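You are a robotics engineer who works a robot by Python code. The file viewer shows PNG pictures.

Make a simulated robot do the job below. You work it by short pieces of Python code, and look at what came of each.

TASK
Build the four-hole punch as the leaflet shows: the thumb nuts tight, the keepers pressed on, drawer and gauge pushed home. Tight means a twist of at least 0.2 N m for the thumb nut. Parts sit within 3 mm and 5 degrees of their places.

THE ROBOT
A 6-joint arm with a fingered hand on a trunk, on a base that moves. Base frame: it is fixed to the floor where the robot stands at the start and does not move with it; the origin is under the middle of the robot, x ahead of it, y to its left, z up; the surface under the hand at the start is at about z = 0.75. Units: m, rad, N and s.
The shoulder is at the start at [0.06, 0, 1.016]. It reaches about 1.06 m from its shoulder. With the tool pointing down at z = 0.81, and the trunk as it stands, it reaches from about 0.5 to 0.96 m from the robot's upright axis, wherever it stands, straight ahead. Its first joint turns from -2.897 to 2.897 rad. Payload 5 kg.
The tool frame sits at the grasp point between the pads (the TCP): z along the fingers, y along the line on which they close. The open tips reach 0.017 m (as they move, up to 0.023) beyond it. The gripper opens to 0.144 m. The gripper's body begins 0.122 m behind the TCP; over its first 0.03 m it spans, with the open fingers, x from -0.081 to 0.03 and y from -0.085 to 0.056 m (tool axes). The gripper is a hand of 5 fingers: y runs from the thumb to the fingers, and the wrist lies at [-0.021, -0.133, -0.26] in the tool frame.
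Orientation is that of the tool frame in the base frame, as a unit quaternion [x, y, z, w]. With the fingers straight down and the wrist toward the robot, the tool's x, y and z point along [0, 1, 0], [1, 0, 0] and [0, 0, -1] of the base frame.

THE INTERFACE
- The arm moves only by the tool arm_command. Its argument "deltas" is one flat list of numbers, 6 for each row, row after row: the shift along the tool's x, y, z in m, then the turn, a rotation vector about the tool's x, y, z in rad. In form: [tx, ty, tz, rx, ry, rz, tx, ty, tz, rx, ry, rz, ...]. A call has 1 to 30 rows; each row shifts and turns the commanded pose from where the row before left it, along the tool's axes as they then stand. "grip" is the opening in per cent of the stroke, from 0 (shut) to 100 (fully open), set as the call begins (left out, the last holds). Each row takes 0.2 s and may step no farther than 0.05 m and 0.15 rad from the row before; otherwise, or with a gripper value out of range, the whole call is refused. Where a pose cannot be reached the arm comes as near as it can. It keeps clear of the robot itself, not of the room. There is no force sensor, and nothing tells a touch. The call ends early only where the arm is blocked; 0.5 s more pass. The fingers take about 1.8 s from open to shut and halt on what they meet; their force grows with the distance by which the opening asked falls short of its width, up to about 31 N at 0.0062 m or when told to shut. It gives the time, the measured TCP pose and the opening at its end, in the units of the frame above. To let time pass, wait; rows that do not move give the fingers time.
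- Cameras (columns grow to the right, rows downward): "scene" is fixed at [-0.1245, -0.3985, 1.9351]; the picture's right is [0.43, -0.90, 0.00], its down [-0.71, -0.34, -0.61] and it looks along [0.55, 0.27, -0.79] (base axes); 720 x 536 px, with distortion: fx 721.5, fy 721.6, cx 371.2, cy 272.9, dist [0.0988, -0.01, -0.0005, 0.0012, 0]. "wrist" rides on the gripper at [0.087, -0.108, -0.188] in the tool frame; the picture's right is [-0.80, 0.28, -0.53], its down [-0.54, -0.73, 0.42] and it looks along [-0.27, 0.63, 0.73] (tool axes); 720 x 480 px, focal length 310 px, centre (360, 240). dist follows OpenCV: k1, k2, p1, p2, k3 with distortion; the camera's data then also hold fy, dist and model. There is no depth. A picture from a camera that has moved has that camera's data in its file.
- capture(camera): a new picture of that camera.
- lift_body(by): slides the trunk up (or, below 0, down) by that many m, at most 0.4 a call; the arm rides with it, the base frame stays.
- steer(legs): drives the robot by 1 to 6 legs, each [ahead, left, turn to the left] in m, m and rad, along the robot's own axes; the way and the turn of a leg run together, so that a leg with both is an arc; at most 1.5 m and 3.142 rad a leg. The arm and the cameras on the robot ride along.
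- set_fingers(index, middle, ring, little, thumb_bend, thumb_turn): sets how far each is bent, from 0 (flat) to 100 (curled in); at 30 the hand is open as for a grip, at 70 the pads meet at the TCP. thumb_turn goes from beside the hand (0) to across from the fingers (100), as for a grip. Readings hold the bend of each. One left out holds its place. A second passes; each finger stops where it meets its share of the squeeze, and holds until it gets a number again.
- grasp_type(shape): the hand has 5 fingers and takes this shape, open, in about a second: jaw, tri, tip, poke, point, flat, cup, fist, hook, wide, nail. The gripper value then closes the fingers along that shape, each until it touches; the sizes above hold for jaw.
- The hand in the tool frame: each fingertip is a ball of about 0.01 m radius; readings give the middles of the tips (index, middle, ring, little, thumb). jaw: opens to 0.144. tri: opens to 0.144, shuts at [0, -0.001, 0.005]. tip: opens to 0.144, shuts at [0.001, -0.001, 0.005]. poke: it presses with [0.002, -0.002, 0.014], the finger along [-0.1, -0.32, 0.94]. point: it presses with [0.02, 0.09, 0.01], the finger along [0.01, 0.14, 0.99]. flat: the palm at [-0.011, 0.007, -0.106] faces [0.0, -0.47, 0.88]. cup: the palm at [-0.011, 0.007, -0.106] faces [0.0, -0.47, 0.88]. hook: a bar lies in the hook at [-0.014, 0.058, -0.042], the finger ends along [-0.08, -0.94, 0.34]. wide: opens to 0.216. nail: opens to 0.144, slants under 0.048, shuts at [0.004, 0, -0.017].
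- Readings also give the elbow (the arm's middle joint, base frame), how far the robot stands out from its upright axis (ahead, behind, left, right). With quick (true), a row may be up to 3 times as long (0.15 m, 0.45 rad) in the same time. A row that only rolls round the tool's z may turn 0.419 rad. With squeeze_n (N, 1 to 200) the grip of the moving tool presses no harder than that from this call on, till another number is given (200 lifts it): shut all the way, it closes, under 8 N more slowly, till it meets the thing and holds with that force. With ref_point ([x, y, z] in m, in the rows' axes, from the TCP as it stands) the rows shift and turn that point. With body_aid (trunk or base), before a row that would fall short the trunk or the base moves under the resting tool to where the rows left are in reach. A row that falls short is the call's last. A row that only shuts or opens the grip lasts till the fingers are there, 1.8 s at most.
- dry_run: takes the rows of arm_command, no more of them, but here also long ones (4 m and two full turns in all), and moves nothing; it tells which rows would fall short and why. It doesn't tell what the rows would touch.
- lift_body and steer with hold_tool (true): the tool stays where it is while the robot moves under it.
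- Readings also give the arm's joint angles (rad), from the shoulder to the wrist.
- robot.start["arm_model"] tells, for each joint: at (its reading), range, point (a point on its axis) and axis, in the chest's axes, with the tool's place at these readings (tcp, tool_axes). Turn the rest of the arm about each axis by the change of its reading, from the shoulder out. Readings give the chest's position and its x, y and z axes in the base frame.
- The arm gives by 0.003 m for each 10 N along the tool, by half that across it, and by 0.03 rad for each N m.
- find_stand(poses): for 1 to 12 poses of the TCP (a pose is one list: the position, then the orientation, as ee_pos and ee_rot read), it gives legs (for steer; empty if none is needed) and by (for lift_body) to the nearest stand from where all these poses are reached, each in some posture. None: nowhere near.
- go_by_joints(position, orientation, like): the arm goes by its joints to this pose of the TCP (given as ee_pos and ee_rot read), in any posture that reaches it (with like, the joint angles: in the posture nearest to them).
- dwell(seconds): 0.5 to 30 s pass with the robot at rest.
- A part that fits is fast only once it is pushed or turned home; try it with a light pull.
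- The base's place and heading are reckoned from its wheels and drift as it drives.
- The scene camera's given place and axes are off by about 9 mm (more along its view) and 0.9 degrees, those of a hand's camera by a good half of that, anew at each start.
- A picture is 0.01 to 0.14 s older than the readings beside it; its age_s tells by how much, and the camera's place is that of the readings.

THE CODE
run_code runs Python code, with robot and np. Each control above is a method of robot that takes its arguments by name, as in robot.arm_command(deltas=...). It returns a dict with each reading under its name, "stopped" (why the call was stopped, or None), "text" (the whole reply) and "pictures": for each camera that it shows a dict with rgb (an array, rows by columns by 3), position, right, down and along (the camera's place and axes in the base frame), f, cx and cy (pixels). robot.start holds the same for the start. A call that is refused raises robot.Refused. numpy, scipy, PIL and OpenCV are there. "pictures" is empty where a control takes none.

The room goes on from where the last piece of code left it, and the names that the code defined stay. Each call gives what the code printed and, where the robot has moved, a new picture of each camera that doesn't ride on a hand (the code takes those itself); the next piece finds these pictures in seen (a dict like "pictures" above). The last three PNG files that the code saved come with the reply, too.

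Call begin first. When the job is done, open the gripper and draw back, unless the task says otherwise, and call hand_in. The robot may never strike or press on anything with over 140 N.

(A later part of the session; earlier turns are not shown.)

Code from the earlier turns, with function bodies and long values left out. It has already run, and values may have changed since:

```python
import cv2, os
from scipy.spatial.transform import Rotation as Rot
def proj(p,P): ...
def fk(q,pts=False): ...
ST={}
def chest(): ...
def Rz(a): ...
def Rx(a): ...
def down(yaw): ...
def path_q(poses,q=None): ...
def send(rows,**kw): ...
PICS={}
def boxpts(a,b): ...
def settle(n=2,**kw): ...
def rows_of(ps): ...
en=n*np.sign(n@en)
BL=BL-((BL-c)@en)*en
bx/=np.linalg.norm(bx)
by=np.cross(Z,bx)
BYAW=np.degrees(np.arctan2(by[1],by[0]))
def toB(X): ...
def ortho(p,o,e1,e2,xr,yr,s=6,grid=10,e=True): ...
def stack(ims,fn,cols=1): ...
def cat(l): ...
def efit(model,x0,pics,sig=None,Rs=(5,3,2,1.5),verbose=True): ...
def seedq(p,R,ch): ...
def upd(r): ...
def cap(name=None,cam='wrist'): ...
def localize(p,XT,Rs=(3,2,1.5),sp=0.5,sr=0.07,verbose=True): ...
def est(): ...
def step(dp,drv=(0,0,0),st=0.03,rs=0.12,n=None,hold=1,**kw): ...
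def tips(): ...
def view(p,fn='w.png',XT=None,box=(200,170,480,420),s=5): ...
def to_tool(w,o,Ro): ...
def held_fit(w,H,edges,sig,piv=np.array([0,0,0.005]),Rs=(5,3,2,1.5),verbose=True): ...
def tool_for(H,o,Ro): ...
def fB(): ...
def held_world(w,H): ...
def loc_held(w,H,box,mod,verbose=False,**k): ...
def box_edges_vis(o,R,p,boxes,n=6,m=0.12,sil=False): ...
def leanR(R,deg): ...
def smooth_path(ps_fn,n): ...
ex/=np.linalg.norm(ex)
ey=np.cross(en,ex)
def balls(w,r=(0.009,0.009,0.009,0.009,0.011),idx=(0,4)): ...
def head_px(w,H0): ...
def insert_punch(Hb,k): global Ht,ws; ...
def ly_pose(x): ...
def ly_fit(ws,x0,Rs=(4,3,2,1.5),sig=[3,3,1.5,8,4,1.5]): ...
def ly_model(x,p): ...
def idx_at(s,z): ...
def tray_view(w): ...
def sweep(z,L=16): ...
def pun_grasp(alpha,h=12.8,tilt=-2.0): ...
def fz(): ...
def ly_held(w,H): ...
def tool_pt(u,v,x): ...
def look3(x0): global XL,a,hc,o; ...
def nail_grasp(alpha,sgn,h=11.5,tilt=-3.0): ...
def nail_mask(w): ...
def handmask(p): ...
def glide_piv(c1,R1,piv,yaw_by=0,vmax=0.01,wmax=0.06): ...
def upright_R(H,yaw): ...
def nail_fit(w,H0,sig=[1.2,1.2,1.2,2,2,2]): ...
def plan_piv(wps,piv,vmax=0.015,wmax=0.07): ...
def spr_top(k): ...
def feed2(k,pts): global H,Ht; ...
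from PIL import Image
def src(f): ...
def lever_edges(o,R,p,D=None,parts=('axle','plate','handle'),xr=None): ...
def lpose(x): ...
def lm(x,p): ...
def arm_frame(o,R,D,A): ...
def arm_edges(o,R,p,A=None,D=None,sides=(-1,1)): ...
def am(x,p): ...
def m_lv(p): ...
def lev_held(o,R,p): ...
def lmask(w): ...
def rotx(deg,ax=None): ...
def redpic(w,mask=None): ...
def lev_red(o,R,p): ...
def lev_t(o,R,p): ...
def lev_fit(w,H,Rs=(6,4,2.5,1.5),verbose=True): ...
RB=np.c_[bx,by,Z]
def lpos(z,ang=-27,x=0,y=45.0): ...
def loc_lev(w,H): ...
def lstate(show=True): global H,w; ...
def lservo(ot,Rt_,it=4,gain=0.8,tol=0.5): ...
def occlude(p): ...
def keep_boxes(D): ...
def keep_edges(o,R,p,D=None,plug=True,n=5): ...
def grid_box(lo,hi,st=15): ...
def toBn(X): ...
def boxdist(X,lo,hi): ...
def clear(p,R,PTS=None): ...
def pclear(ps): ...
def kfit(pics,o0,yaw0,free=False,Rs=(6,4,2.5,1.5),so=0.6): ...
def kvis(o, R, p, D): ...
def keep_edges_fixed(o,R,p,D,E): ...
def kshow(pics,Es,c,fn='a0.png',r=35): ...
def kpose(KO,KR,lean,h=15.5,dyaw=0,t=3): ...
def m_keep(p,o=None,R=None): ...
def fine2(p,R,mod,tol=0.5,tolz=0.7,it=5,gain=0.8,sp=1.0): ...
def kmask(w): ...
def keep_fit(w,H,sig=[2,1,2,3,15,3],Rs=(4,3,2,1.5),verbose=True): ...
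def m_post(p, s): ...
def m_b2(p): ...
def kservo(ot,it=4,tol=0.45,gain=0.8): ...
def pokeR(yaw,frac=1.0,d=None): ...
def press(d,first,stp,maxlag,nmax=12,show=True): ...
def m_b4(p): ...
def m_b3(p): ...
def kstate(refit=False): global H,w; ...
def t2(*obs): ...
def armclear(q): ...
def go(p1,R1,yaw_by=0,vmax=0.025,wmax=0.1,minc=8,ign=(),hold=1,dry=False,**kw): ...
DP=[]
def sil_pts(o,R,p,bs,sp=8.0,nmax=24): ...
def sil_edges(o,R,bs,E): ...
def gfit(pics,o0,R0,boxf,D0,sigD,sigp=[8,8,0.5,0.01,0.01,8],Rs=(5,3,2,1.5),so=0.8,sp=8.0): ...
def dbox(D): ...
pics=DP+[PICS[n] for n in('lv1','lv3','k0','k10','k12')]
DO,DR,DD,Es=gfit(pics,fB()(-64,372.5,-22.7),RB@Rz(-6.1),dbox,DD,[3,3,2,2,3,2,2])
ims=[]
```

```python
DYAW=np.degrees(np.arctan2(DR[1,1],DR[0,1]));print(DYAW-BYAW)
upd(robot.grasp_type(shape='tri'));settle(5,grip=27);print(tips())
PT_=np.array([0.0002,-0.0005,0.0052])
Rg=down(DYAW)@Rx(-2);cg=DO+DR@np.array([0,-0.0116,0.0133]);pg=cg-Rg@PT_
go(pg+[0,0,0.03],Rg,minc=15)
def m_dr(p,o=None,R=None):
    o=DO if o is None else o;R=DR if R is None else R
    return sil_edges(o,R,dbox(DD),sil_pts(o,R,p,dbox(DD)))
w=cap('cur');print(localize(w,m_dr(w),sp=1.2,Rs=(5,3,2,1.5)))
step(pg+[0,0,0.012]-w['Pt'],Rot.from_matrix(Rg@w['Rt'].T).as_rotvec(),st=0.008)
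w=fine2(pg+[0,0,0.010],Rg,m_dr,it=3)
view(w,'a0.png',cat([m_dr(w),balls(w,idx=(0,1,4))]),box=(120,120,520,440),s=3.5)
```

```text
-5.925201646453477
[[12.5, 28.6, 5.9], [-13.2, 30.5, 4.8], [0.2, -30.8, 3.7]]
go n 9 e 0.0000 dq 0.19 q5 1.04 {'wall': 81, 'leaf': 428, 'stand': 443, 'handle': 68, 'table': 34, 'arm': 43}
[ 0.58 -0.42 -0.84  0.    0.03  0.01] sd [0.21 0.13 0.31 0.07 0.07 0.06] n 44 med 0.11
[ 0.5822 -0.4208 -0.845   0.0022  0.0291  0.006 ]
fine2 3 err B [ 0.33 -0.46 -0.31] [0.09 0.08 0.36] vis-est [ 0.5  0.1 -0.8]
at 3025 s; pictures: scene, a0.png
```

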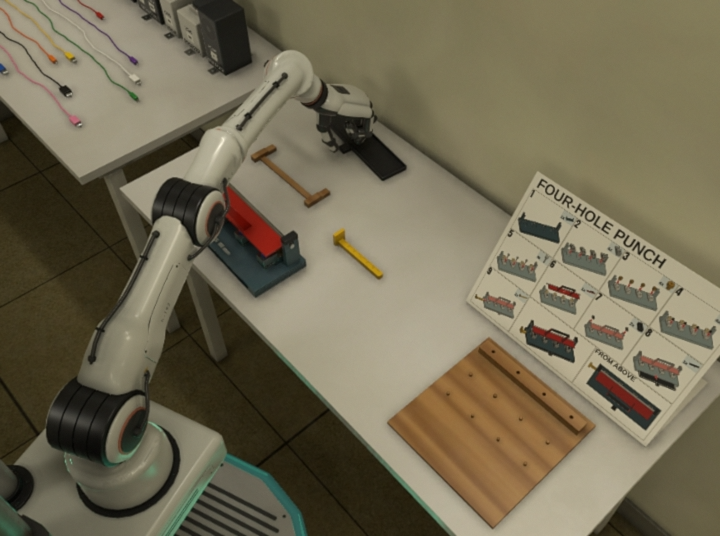

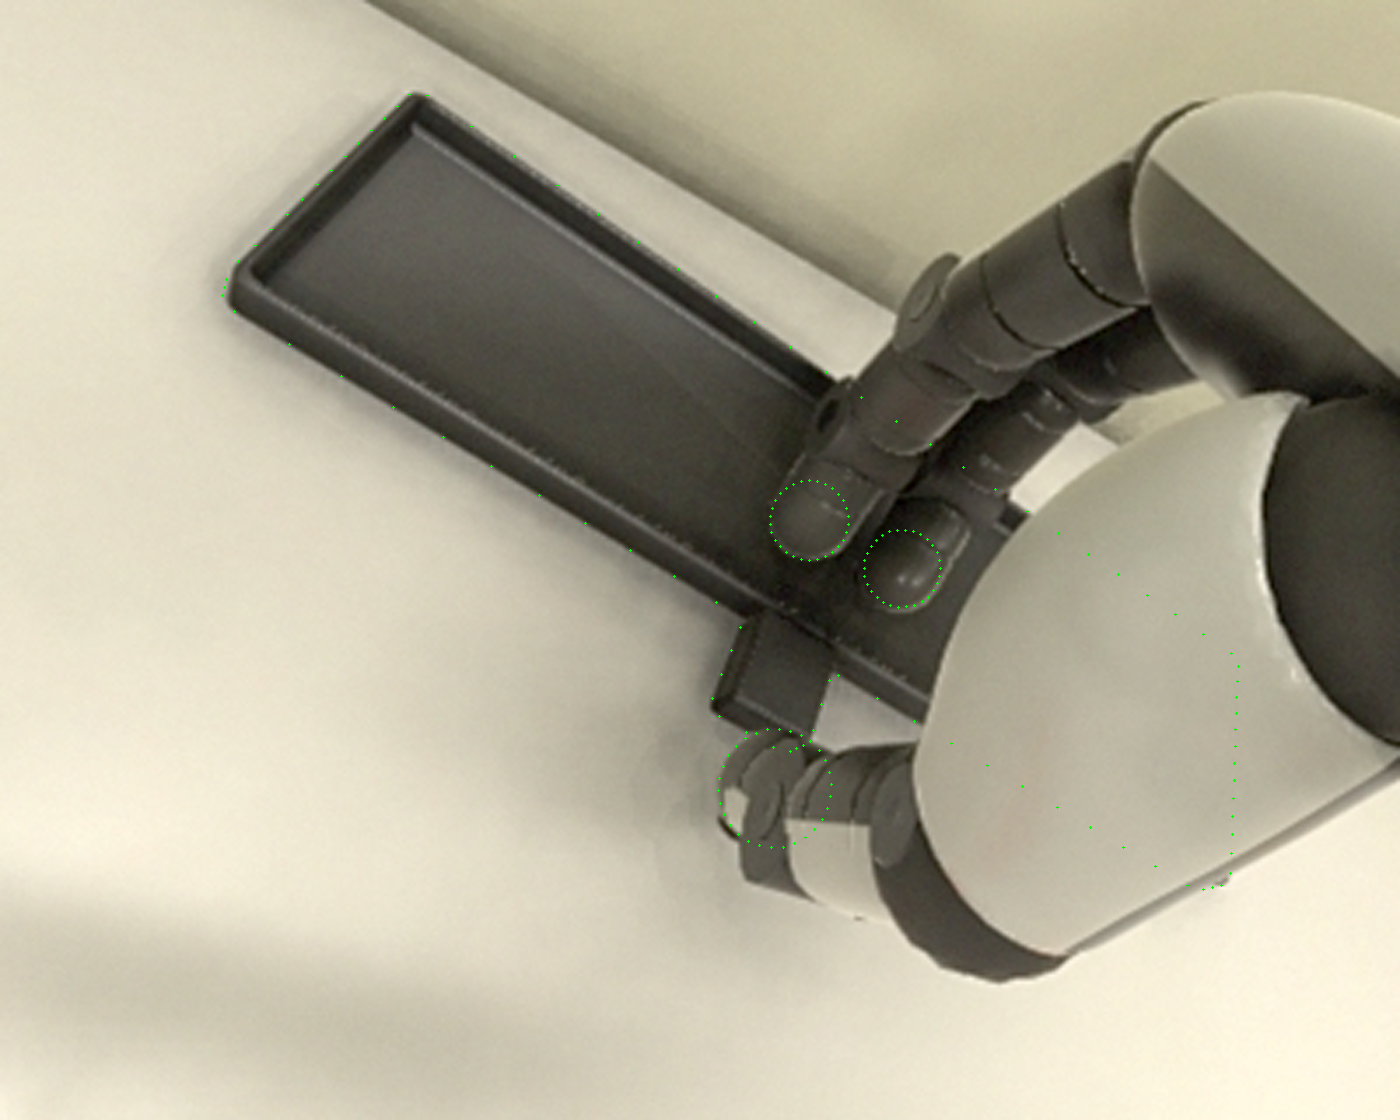

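```python
def dloc():
    w=cap('cur');x=localize(w,m_dr(w),sp=1.2,verbose=False);e=(w['Pt']-pg)*1e3
    return w,e
w,e=dloc();z0=e[2];cmd=0
for s in(6,2,1.5,1.2,1.2):
    step(np.r_[-e[:2]*0.5e-3,-s*1e-3],st=0.003,hold=2);cmd+=s;w,e=dloc()
    print('cmd %.1f'%cmd,'err',np.round(e@DR,1),'lag %.1f'%(e[2]-(z0-cmd)),tips())
    if e[2]-(z0-cmd)>1.0: break
view(w,'a0.png',cat([m_dr(w),balls(w,idx=(0,1,4))]),box=(280,230,420,370),s=7)
```

```text
cmd 6.0 err [-0.  -0.2  3.7] lag 0.1 [[12.5, 28.6, 5.9], [-13.2, 30.5, 4.8], [0.2, -30.8, 3.7]]
cmd 8.0 err [ 0.5 -0.5  1.8] lag 0.2 [[12.5, 28.6, 5.9], [-13.2, 30.5, 4.8], [0.2, -30.8, 3.7]]
cmd 9.5 err [-0.2 -1.   0.7] lag 0.5 [[12.5, 28.6, 5.9], [-13.2, 30.5, 4.8], [0.2, -30.8, 3.7]]
cmd 10.7 err [-0.7  0.3  1. ] lag 2.1 [[12.8, 28.4, 6.2], [-13.2, 30.5, 4.8], [0.2, -30.8, 3.7]]
at 3028 s; pictures: scene, a0.png
```

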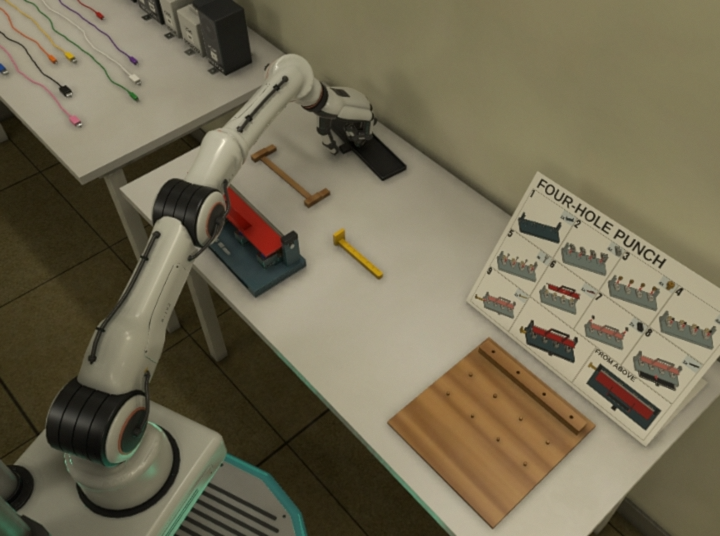

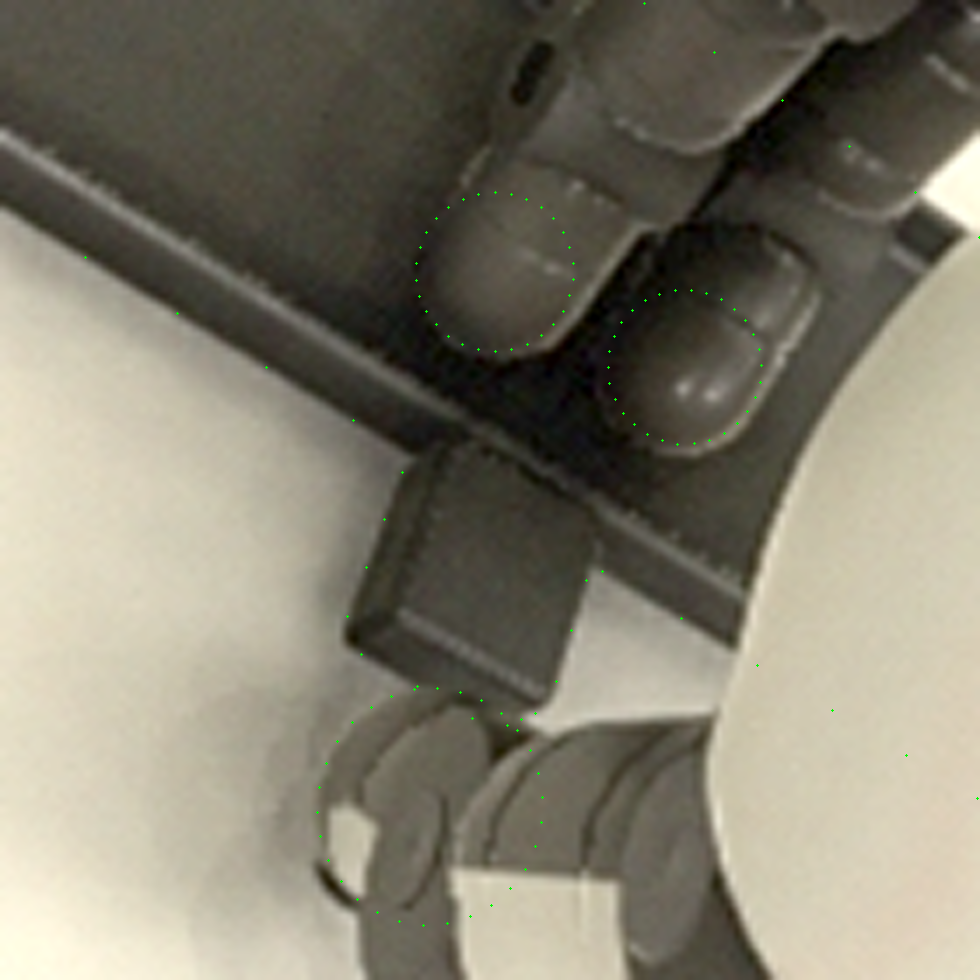

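```python
step([0,0,0.0012],hold=1)
w,e=dloc();print(np.round(e@DR,1));HD0=to_tool(w,DO,DR)
settle(2,grip=21,squeeze_n=8);settle(5,grip=0,squeeze_n=8);print(ST['gripper_width'],tips())
def dmask(w):
    m=handmask(w);return m
def dr_fit(w,H,sig=[1.5,1.5,1.5,5,5,3],Rs=(6,4,2.5,1.5),verbose=True):
    for Rr in(Rs[:2],Rs[2:]):
        o,R=held_world(w,H);E=sil_pts(o,R,w,dbox(DD),sp=5,nmax=44)
        H,XT=held_fit(w,H,lambda o,R,p:sil_edges(o,R,dbox(DD),E),sig,Rs=Rr,verbose=False)
    if verbose:
        p0=HD0[0]+HD0[1]@np.array([0,-0.0116,0.012]);p1=H[0]+H[1]@np.array([0,-0.0116,0.012])
        print('in hand: shift',np.round((p1-p0)@HD0[1]*1e3,1),'turn',np.round(np.degrees(Rot.from_matrix(HD0[1].T@H[1]).as_rotvec()),2),'w',ST['gripper_width'],'t',ST['t'])
    return H,XT
w1=cap('dg1');H,E1=dr_fit(w1,HD0)
step([0,0,0.008],st=0.002,hold=2)
w=cap('dg2');H,E=dr_fit(w,H)
view(w,'a0.png',E,box=(120,120,520,440),s=3.5)
```

```text
[-0.3 -0.2  1. ]
0.0221 [[12.5, 22.0, 6.5], [-11.5, 22.2, 5.5], [-0.3, -21.5, 4.1]]
in hand: shift [-0.2  0.8 -1. ] turn [0.32 0.04 0.3 ] w 0.0221 t 3031.6
in hand: shift [ 0.3  9.4 -8.8] turn [-5.9   1.17  0.96] w 0.0084 t 3033.3
at 3033 s; pictures: scene, a0.png
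```

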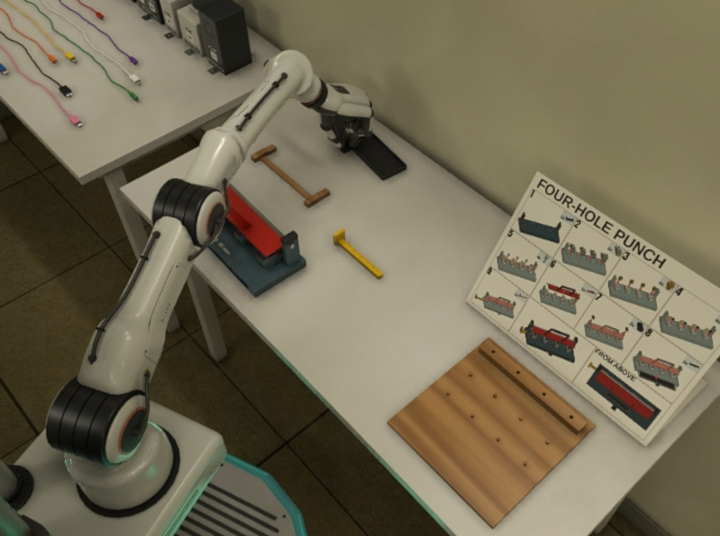

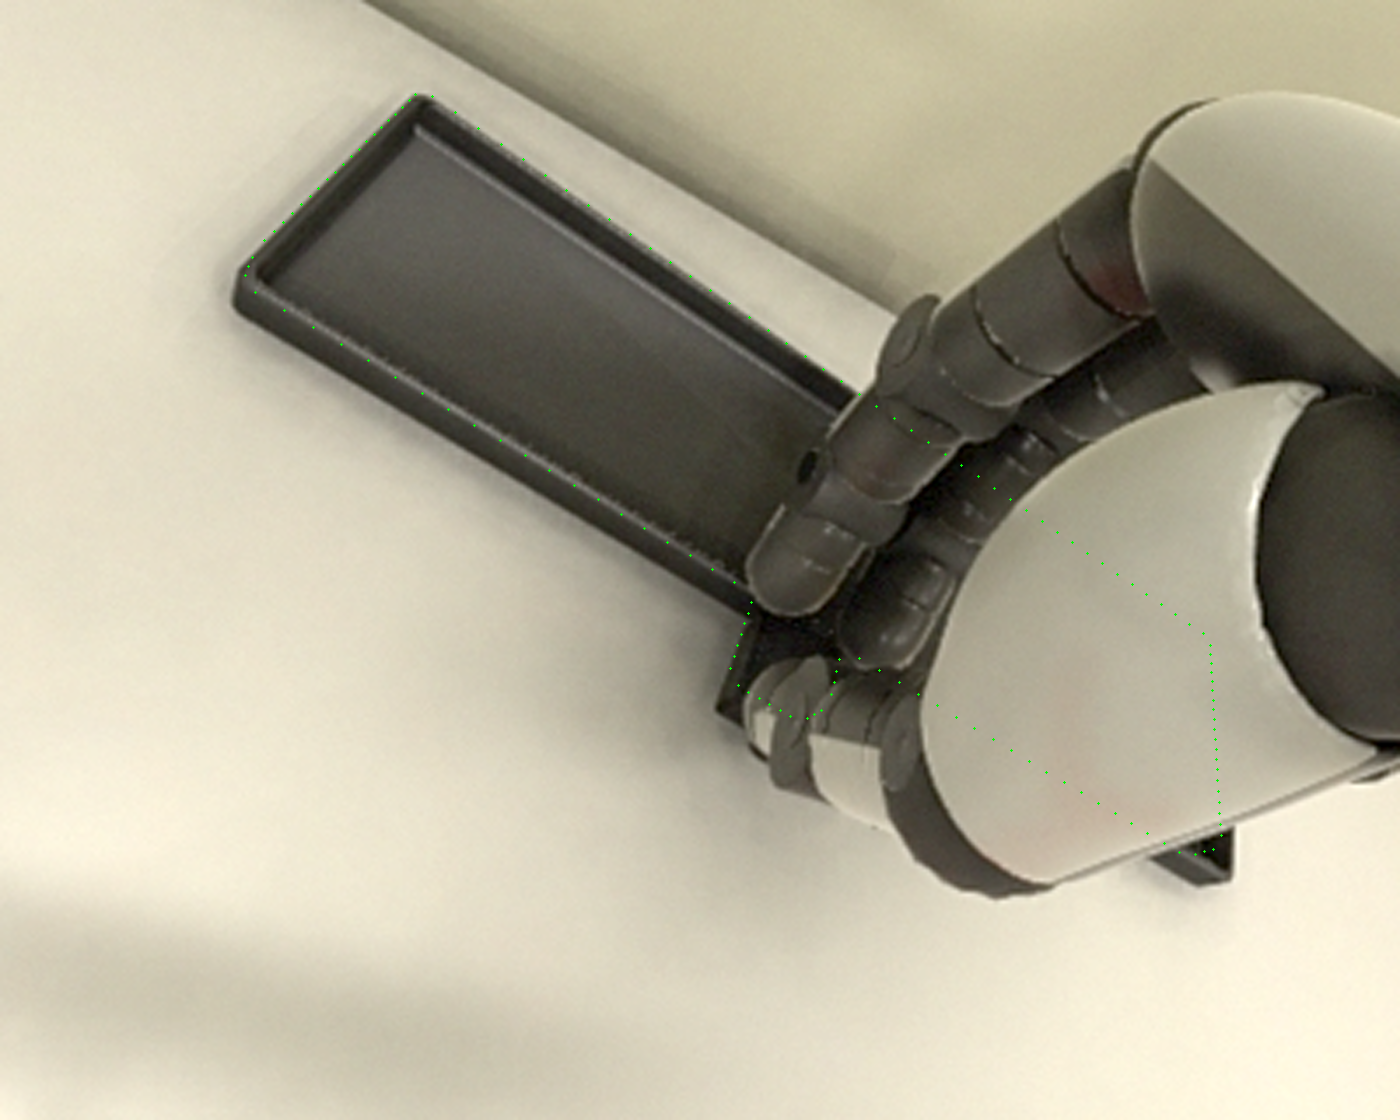

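```python
step([0,0,0.03],st=0.008)
upd(robot.grasp_type(shape='nail'));ims=[]
for g in(30,26,19,12):
    settle(5,grip=g);w=cap('nl%d'%g);print(g,ST['gripper_width'],tips())
    view(w,'x.png',balls(w),box=(300,220,440,400),s=4);ims.append(np.array(Image.open('x.png').convert('RGB')))
stack(ims,'a0.png',4)
w=cap('cur');DO2,DR2,_,Es=gfit([w],DO,DR,dbox,DD,[1e-3]*7,so=0.3)
```

```text
30 0.0417 [[1.7, 31.6, -16.9], [-13.4, -5.4, -67.1], [2.0, -32.7, -17.1]]
26 0.0372 [[3.0, 28.7, -15.6], [-13.4, -5.4, -67.1], [2.9, -29.3, -17.9]]
19 0.0271 [[3.8, 24.4, -14.7], [-12.1, -5.2, -67.2], [2.7, -25.3, -18.7]]
12 0.0168 [[3.7, 18.9, -16.5], [-12.0, -6.1, -66.4], [3.1, -20.0, -18.3]]
o [-64.1 372.4 -21.6] rot [-0.    0.01 -5.72] {'hx': 139.1, 'dy': 69.6, 'hz': 11.9, 'tx': 10.3, 'ty': 24.6, 't0': 0.7, 't1': 11.6} [0. 0. 0.]
at 3044 s; pictures: scene, x.png
```

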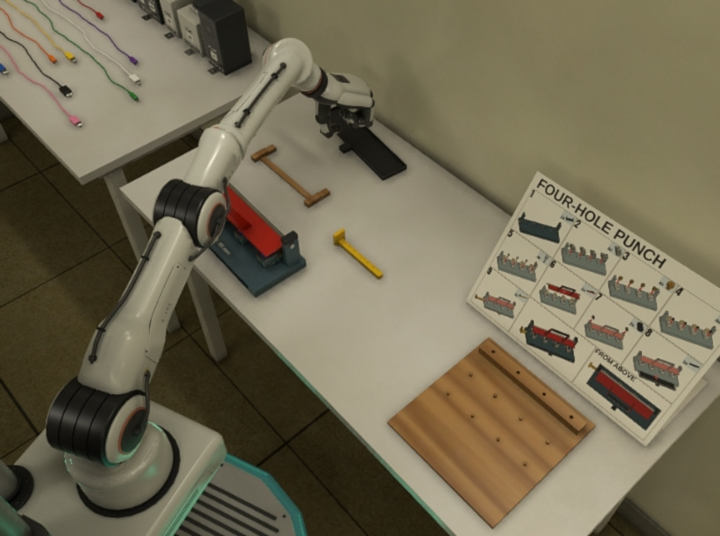

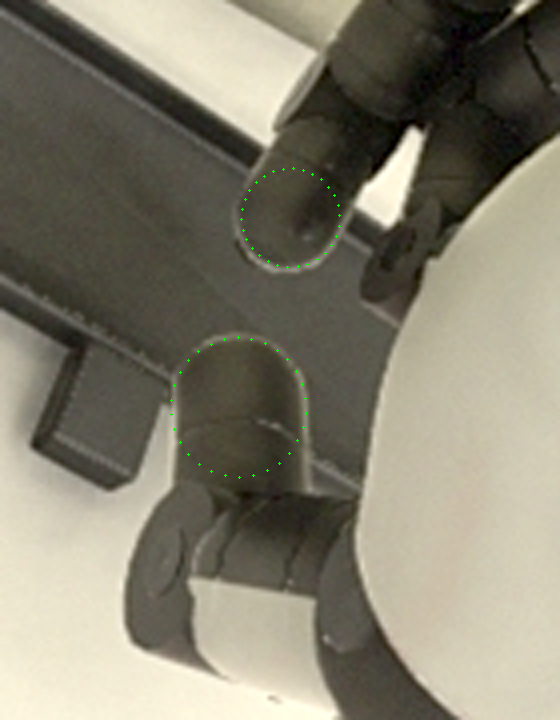

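```python
ims=[]
for n,b in(('k0',(65,55,250,220)),):
    view(PICS[n],'a0.png',None,box=b,s=6)
p=PICS['lv6'];view(p,'a1.png',None,box=(180,180,340,300),s=7)
ims=[ortho(PICS[n],fB()(0,0,-8),bx,by,(-210,60),(150,260),s=5) for n in('k0','lv6')]
stack(ims,'a2.png',1)
```

```text
at 3044 s; pictures: a0.png, a1.png, a2.png
```

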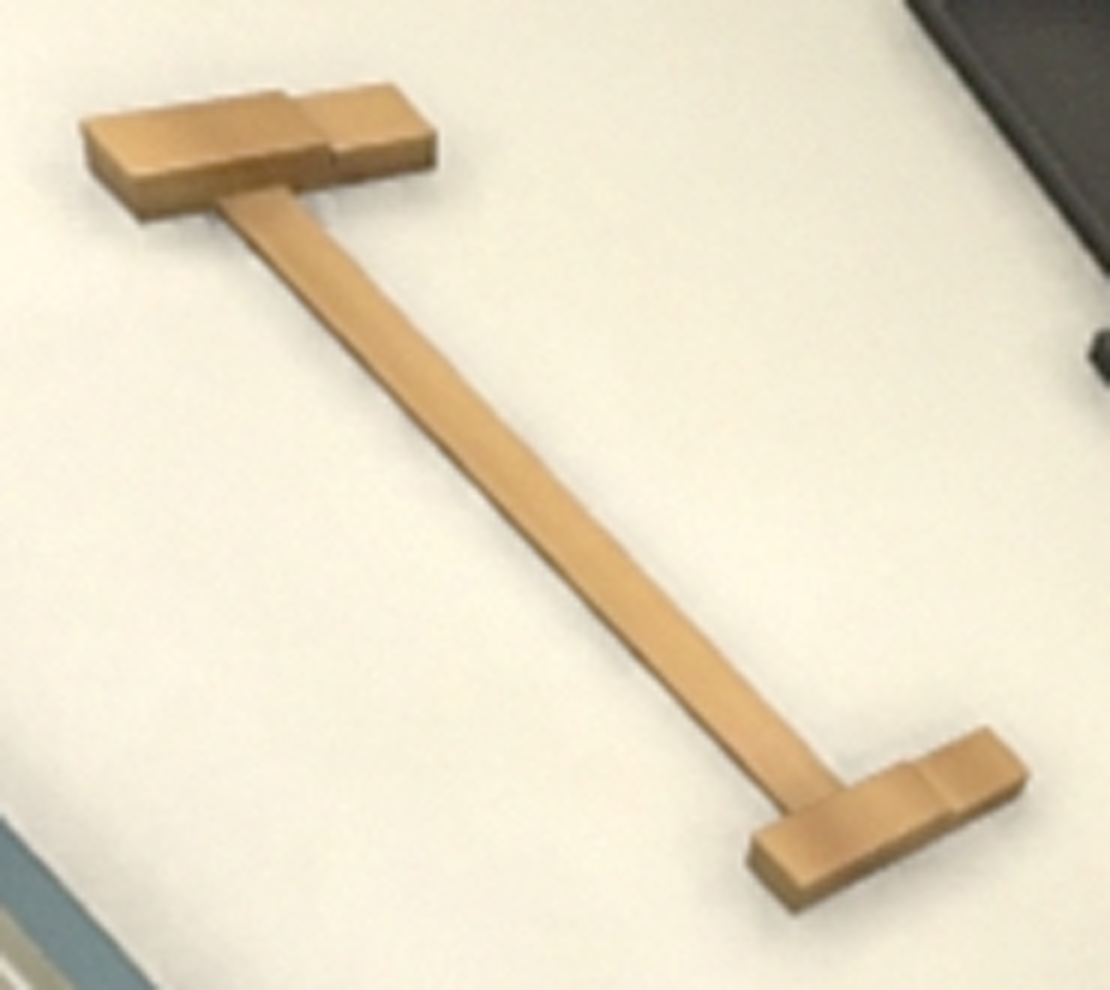

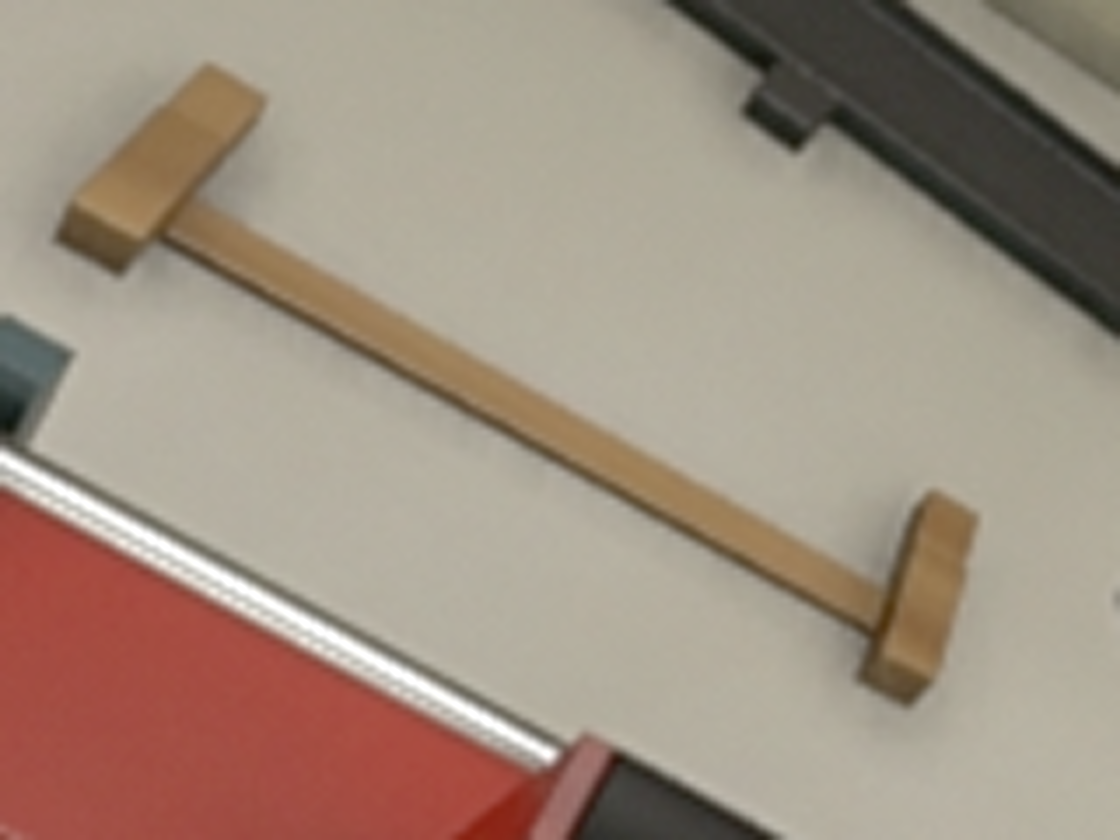

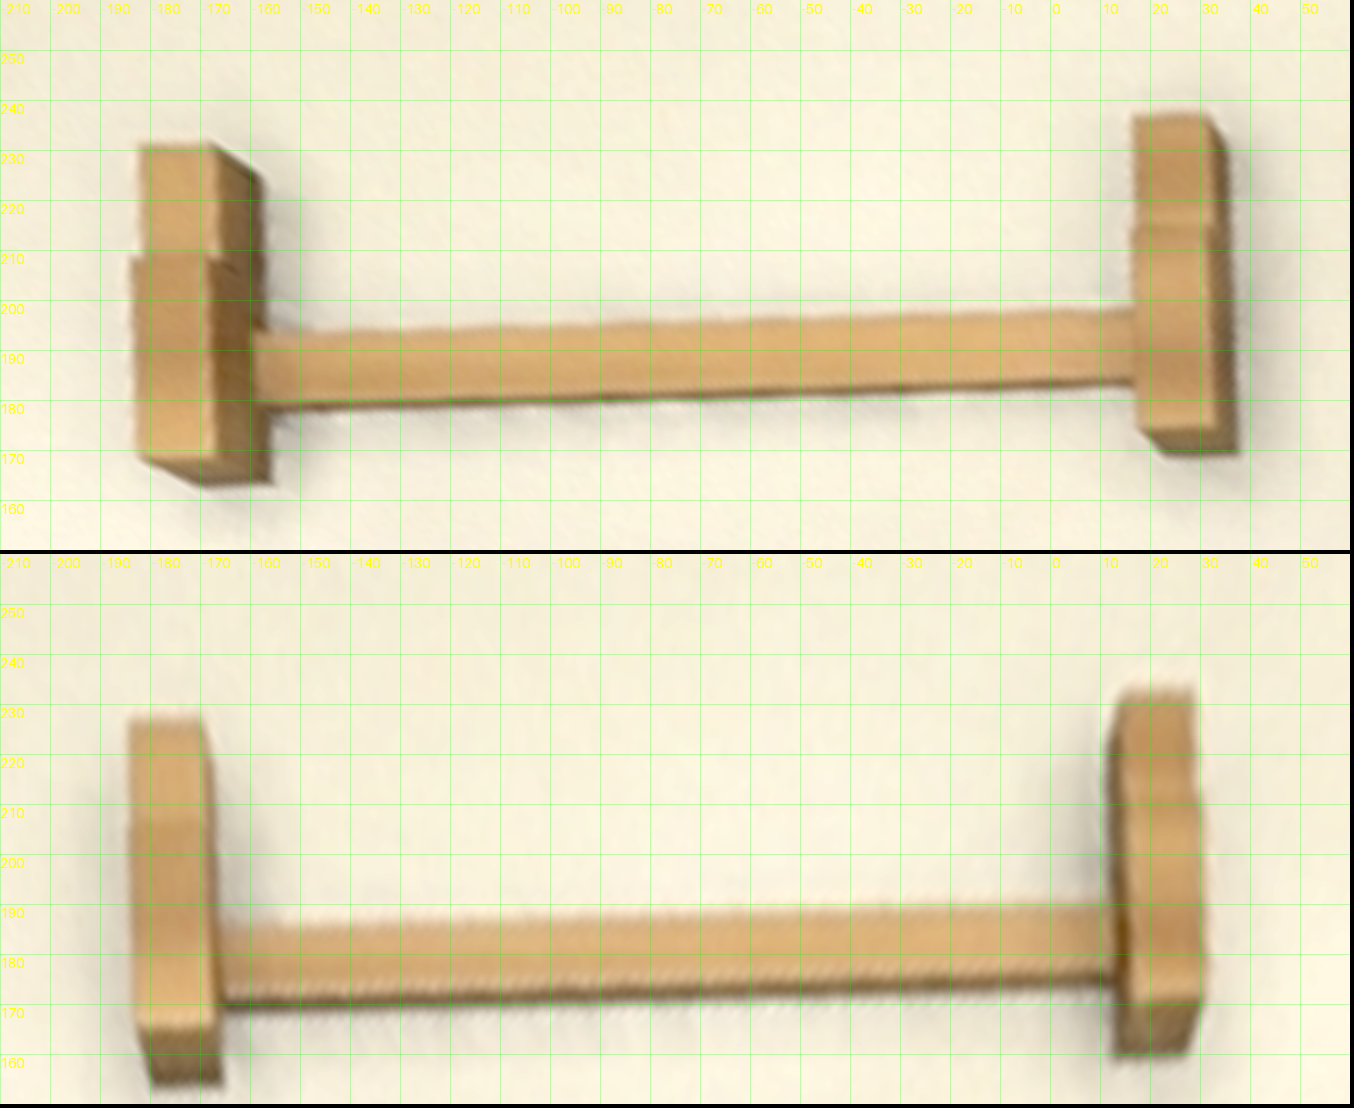

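```python
DO,DR=DO2,DR2;DYAW=np.degrees(np.arctan2(DR[1,1],DR[0,1]))
upd(robot.grasp_type(shape='tri'));settle(5,grip=27,squeeze_n=3)
Rg=down(DYAW)@Rx(-2);cg=DO+DR@np.array([0,-0.0116,0.0152]);pg=cg-Rg@PT_
go(pg+[0,0,0.012],Rg,minc=5)
w=fine2(pg+[0,0,0.006],Rg,m_dr,it=1)
step([0,0,-0.005],st=0.003)
w=fine2(pg,Rg,m_dr,it=2,tol=0.8)
HD0=to_tool(w,DO,DR)
settle(3,grip=21);print(ST['gripper_width'])
p0,R0=est()
go(p0-DR[:,1]*0.072,R0,vmax=0.008,minc=-5,ign=('table',))
settle(2,grip=29)
w=cap('cur');o,R=held_world(w,HD0)
DO,DR,_,Es=gfit([w],np.r_[(o+DR[:,1]*0.001)[:2],DO[2]],DR,dbox,DD,[1e-3]*7,so=0.3,Rs=(7,4,2.5,1.5))
view(w,'a0.png',Es[0],box=(120,120,520,440),s=3.5)
```

```text
go n 2 e 0.0000 dq 0.03 q5 1.10 {'wall': 80, 'leaf': 432, 'stand': 443, 'handle': 153, 'table': 18, 'arm': 50}
fine2 1 err B [0.8  0.35 1.39] [-0.4  -0.18 -0.34] vis-est [-0.6  0.3 -1.2]
fine2 1 err B [ 0.34 -0.03  0.61] [0.06 0.2  0.16] vis-est [ 0.1  0.2 -0.5]
0.0298
go n 15 e 0.0000 dq 0.05 q5 0.90 {'wall': 80, 'leaf': 432, 'stand': 440, 'handle': 81, 'table': 7, 'arm': 45}
o [-69.6 303.  -21.7] rot [ 0.    0.01 -5.  ] {'hx': 139.1, 'dy': 69.6, 'hz': 11.9, 'tx': 10.3, 'ty': 24.6, 't0': 0.7, 't1': 11.6} [ 0.  -0.  -0.1]
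at 3056 s; pictures: scene, a0.png
```

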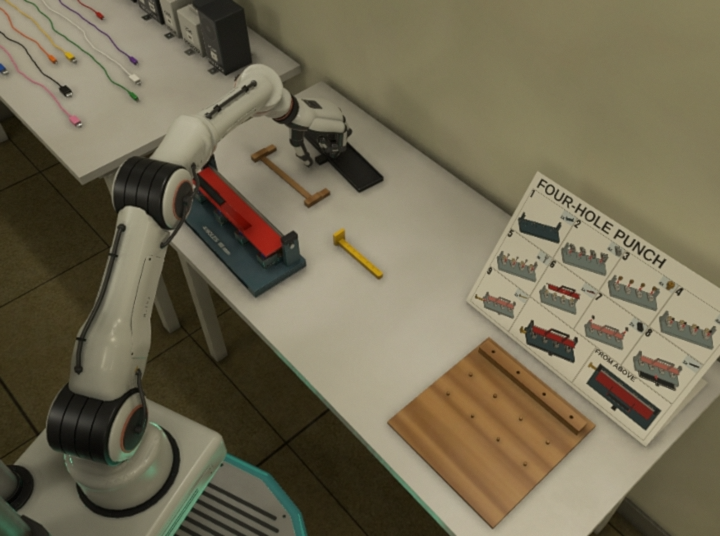

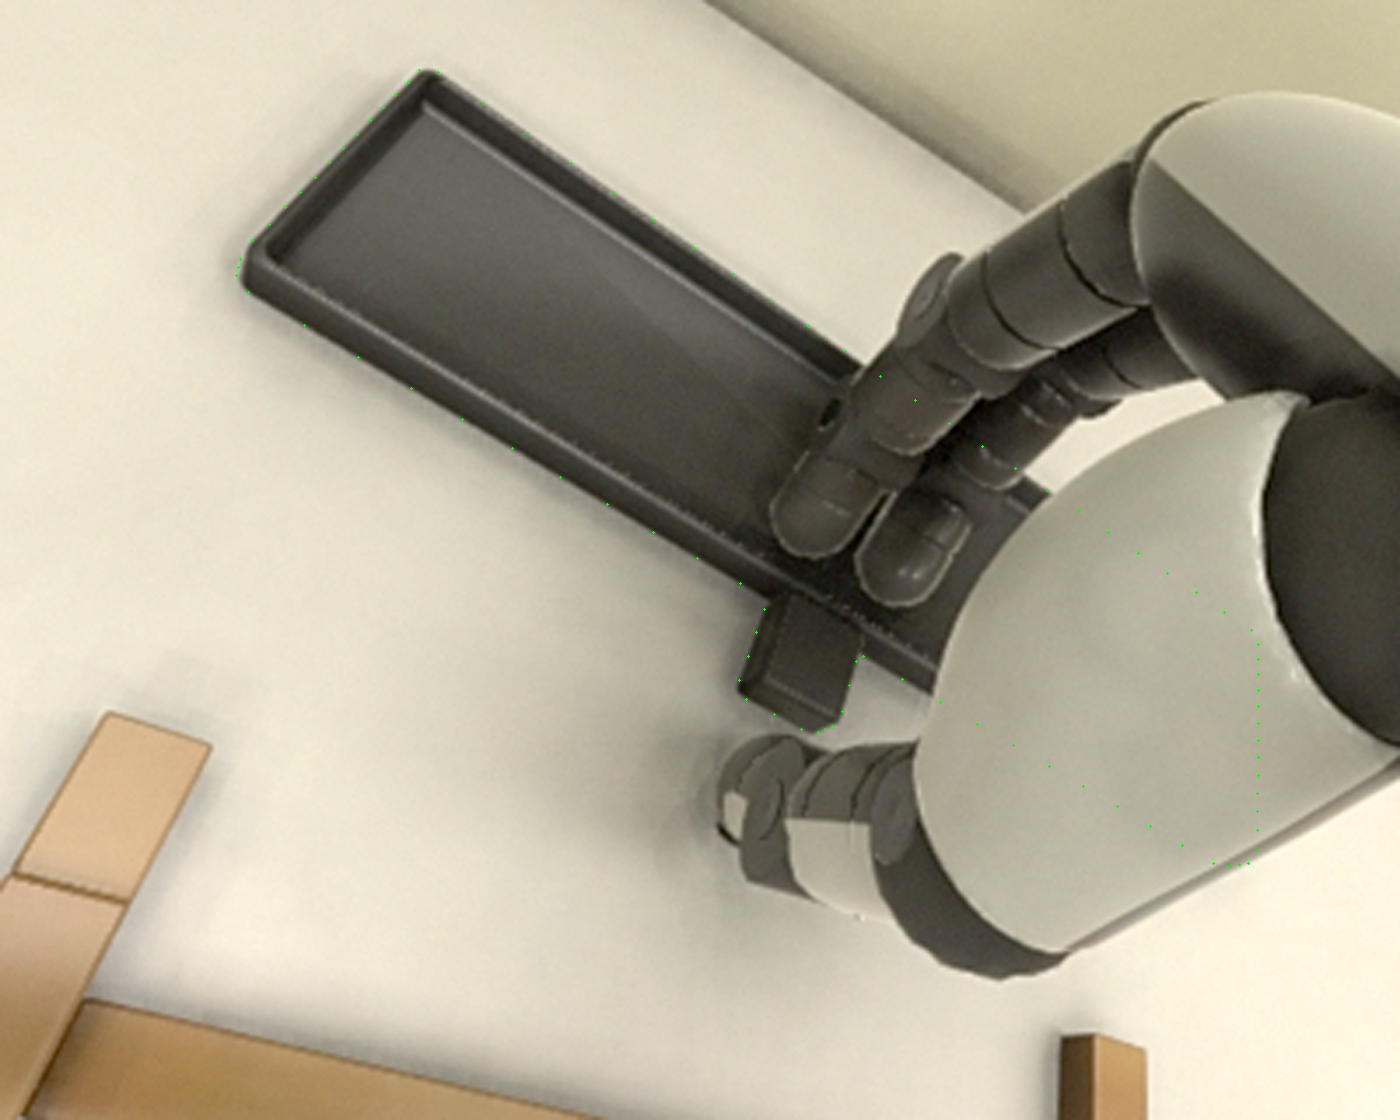

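```python
step([0,0,0.025],st=0.008)
settle(7,grip=75);print(ST['gripper_width'],tips())
T_=np.array(ST['fingertips']);PT2=np.array([0.0002,0.0,0.0048])
DYAW=np.degrees(np.arctan2(DR[1,1],DR[0,1]))
Rg=down(DYAW)@Rx(-1.0);cg=DO+DR@np.array([0,0.0225,0.011]);pg=cg-Rg@PT2
go(pg+[0,0,0.018],Rg,minc=5)
w=fine2(pg+[0,0,0.012],Rg,m_dr,it=2)
w,e=dloc();z0=e[2];cmd=0
for s in(6,2.5,1.5,1.2,1.2,1.2):
    step(np.r_[-e[:2]*0.5e-3,-s*1e-3],st=0.003,hold=2);cmd+=s;w,e=dloc()
    print('cmd %.1f'%cmd,'err',np.round(e@DR,1),'lag %.1f'%(e[2]-(z0-cmd)),tips())
    if e[2]-(z0-cmd)>1.1: break
view(w,'a0.png',cat([m_dr(w),balls(w,idx=(0,1,4))]),box=(240,180,460,440),s=4)
```

```text
0.1088 [[11.4, 62.5, 6.0], [-12.1, 63.0, 5.2], [-0.3, -64.8, 5.5]]
go n 3 e 0.0000 dq 0.10 q5 0.94 {'wall': 115, 'leaf': 436, 'stand': 446, 'handle': 88, 'table': 20, 'arm': 74}
fine2 2 err B [ 0.44 -0.39  0.39] [-0.06 -0.45 -0.12] vis-est [-0.4 -0.4  0.2]
cmd 6.0 err [1.  1.  6.4] lag -0.0 [[11.4, 62.5, 6.0], [-12.3, 63.5, 6.0], [-0.3, -64.8, 5.5]]
cmd 8.5 err [ 1.1 -0.4  3.3] lag -0.5 [[11.4, 62.5, 6.0], [-12.3, 63.5, 6.0], [-0.3, -64.8, 5.5]]
cmd 10.0 err [0.5 0.  2.2] lag -0.2 [[11.4, 62.5, 6.0], [-12.3, 63.5, 6.0], [-0.3, -64.8, 5.5]]
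cmd 11.2 err [-0.4  0.5  1.3] lag 0.1 [[11.4, 62.5, 6.0], [-12.3, 63.5, 6.0], [-0.3, -64.8, 5.5]]
cmd 12.4 err [-0.5  0.4  0.4] lag 0.4 [[11.4, 62.5, 6.0], [-12.3, 63.5, 6.0], [-0.1, -66.4, 3.7]]
cmd 13.6 err [-0.4 -0.7  0.1] lag 1.3 [[11.4, 62.5, 6.0], [-12.3, 63.5, 6.0], [0.3, -65.0, 3.9]]
at 3067 s; pictures: scene, a0.png
```

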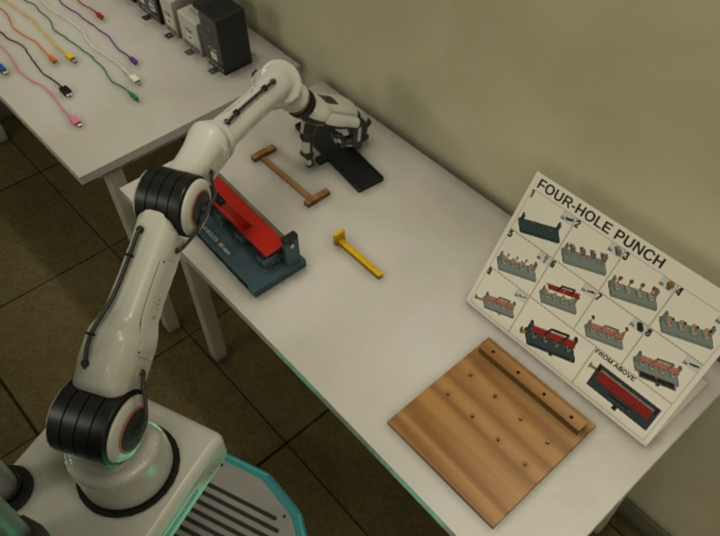

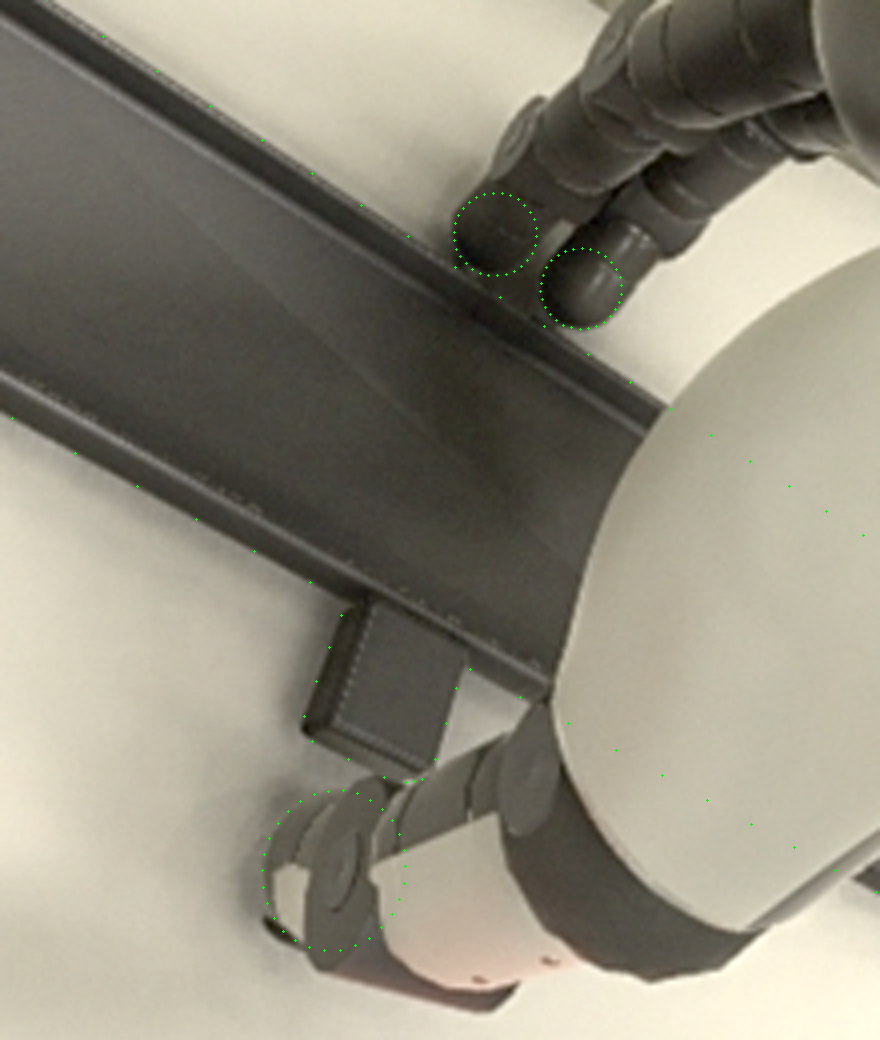

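```python
step([0,0,0.0006],hold=1)
w,e=dloc();print(np.round(e@DR,1));HD0=to_tool(w,DO,DR)
settle(2,grip=69,squeeze_n=6);settle(6,grip=0,squeeze_n=6);print(ST['gripper_width'],tips())
def handmask2(w):
    m=handmask(w)
    t=np.array(w['st']['fingertips'][4])
    if t[1]<-0.04:
        cv2.fillPoly(m,[np.array([(335,365),(378,350),(385,300),(420,255),(480,230),(720,230),(720,480),(330,480),(310,400)],np.int32)],0)
    return m
w1=cap('dg1');w1['mask']=handmask2(w1);H,E1=dr_fit(w1,HD0)
step([0,0,0.006],st=0.0015,hold=2)
w=cap('dg2');w['mask']=handmask2(w);H,E=dr_fit(w,H);print(tips())
view(w,'a0.png',E,box=(120,120,520,440),s=3.5)
```

```text
[-0.3 -0.5  0.6]
0.0917 [[12.6, 55.3, 5.6], [-12.3, 54.7, 6.0], [0.2, -57.8, 4.1]]
in hand: shift [-0.6 -2.7 -0. ] turn [ 1.16 -0.31 -0.14] w 0.0917 t 3071.1
in hand: shift [-0.9 -2.5 -0.2] turn [ 1.24  0.5  -0.28] w 0.0915 t 3072.4
[[12.6, 55.3, 5.6], [-12.3, 54.7, 6.0], [0.2, -57.8, 4.1]]
at 3072 s; pictures: scene, a0.png
```

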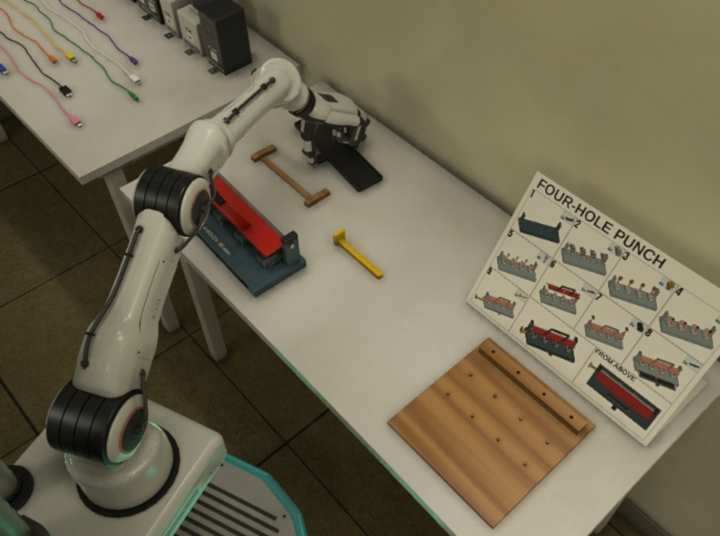

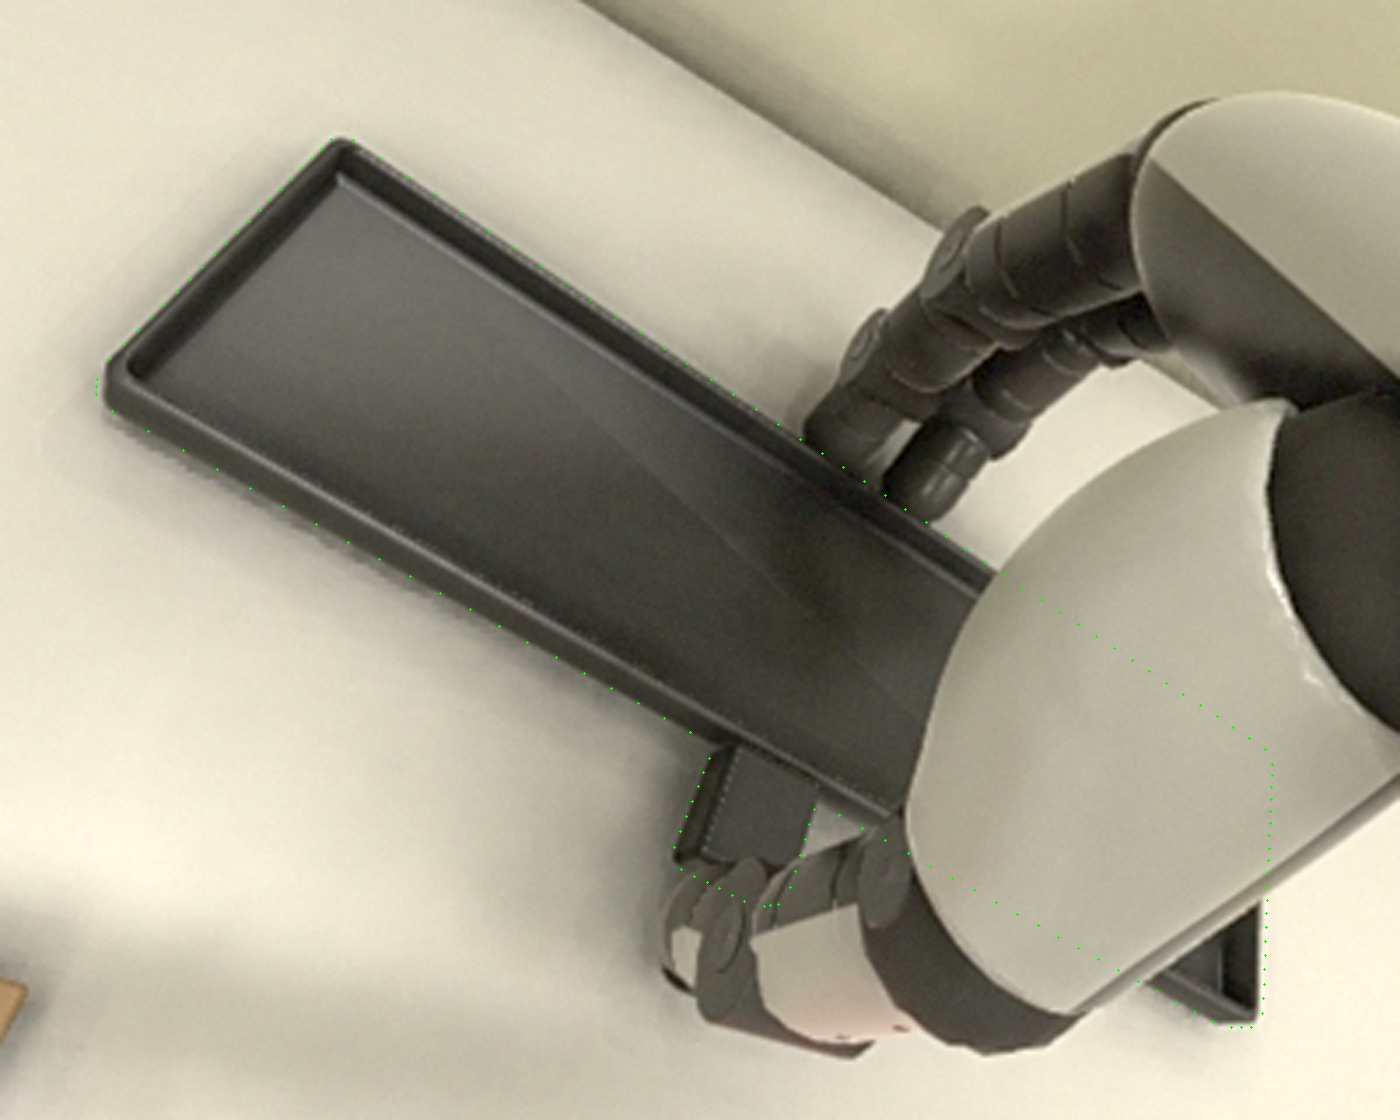

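```python
def capsule(a,b,r,n=8,m=14):
    a=np.array(a,float);b=np.array(b,float);d=(b-a)/np.linalg.norm(b-a);e1=np.cross(d,[1,0,0]);e1/=np.linalg.norm(e1);e2=np.cross(d,e1)
    return np.array([p+r*(np.cos(t)*e1+np.sin(t)*e2) for p in np.linspace(a,b,n) for t in np.linspace(0,2*np.pi,m,endpoint=False)])*1e-3
HAND=np.vstack([grid_box([-10,-34,-30],[12,34,15]),grid_box([-72,-20,-95],[0,48,-38]),grid_box([0,20,-80],[28,52,-28]),grid_box([-20,-70,-80],[30,-20,-28]),grid_box([-82,-76,-184],[32,55,-80]),
   grid_box([58,-139,-219],[118,-79,-159]),capsule([-21,-45,-163],[-21,-150,-279],50)])
p0,R0=est();o,R=held_world(w,H)
ot=fB()(-100,170,4);Rd=RB@Rz(1.8);pt,Rt_=tool_for(H,ot,Rd)
ps,info,qs=plan_piv([(o+[0,0,(ot-o)[2]]+(p0+R0@H[0]-o),R0),(ot,Rt_)],H[0],vmax=0.012,wmax=0.03);print(info,pclear(ps),min(armclear(q) for q in qs))
assert 'err 0.000' in info and pclear(ps)['handle']>10
send(rows_of(ps)+[np.zeros(6)]*2)
w=cap('cur');w['mask']=handmask2(w);H,E=dr_fit(w,H)
DBOX=boxpts([-141,-26,0],[141,71,13])*1e-3
x=loc_held(w,H,DBOX,m_b3,verbose=True,sp=1.0);o,R=held_world(w,H);print(np.round(toB(o),1),np.round(np.degrees(Rot.from_matrix(RB.T@R).as_rotvec()),2))
view(w,'a0.png',cat([E,m_b3(w)]),box=(0,100,560,480),s=2.5)
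```

```text
n 22 err 0.0000 dq 0.05 minq5 0.83 {'wall': 116, 'leaf': 436, 'stand': 444, 'handle': 68, 'table': 6} 51.4153270048331
in hand: shift [0.8 1.1 8.3] turn [-11.01   4.67   1.82] w 0.0002 t 3077.5
[0. 0. 0. 0. 0. 0.] sd [1.   1.   1.   0.07 0.07 0.07] n 0 med nan
[-100.6  170.7   12.1] [-12.46   3.97   3.93]
at 3077 s; pictures: scene, a0.png
```

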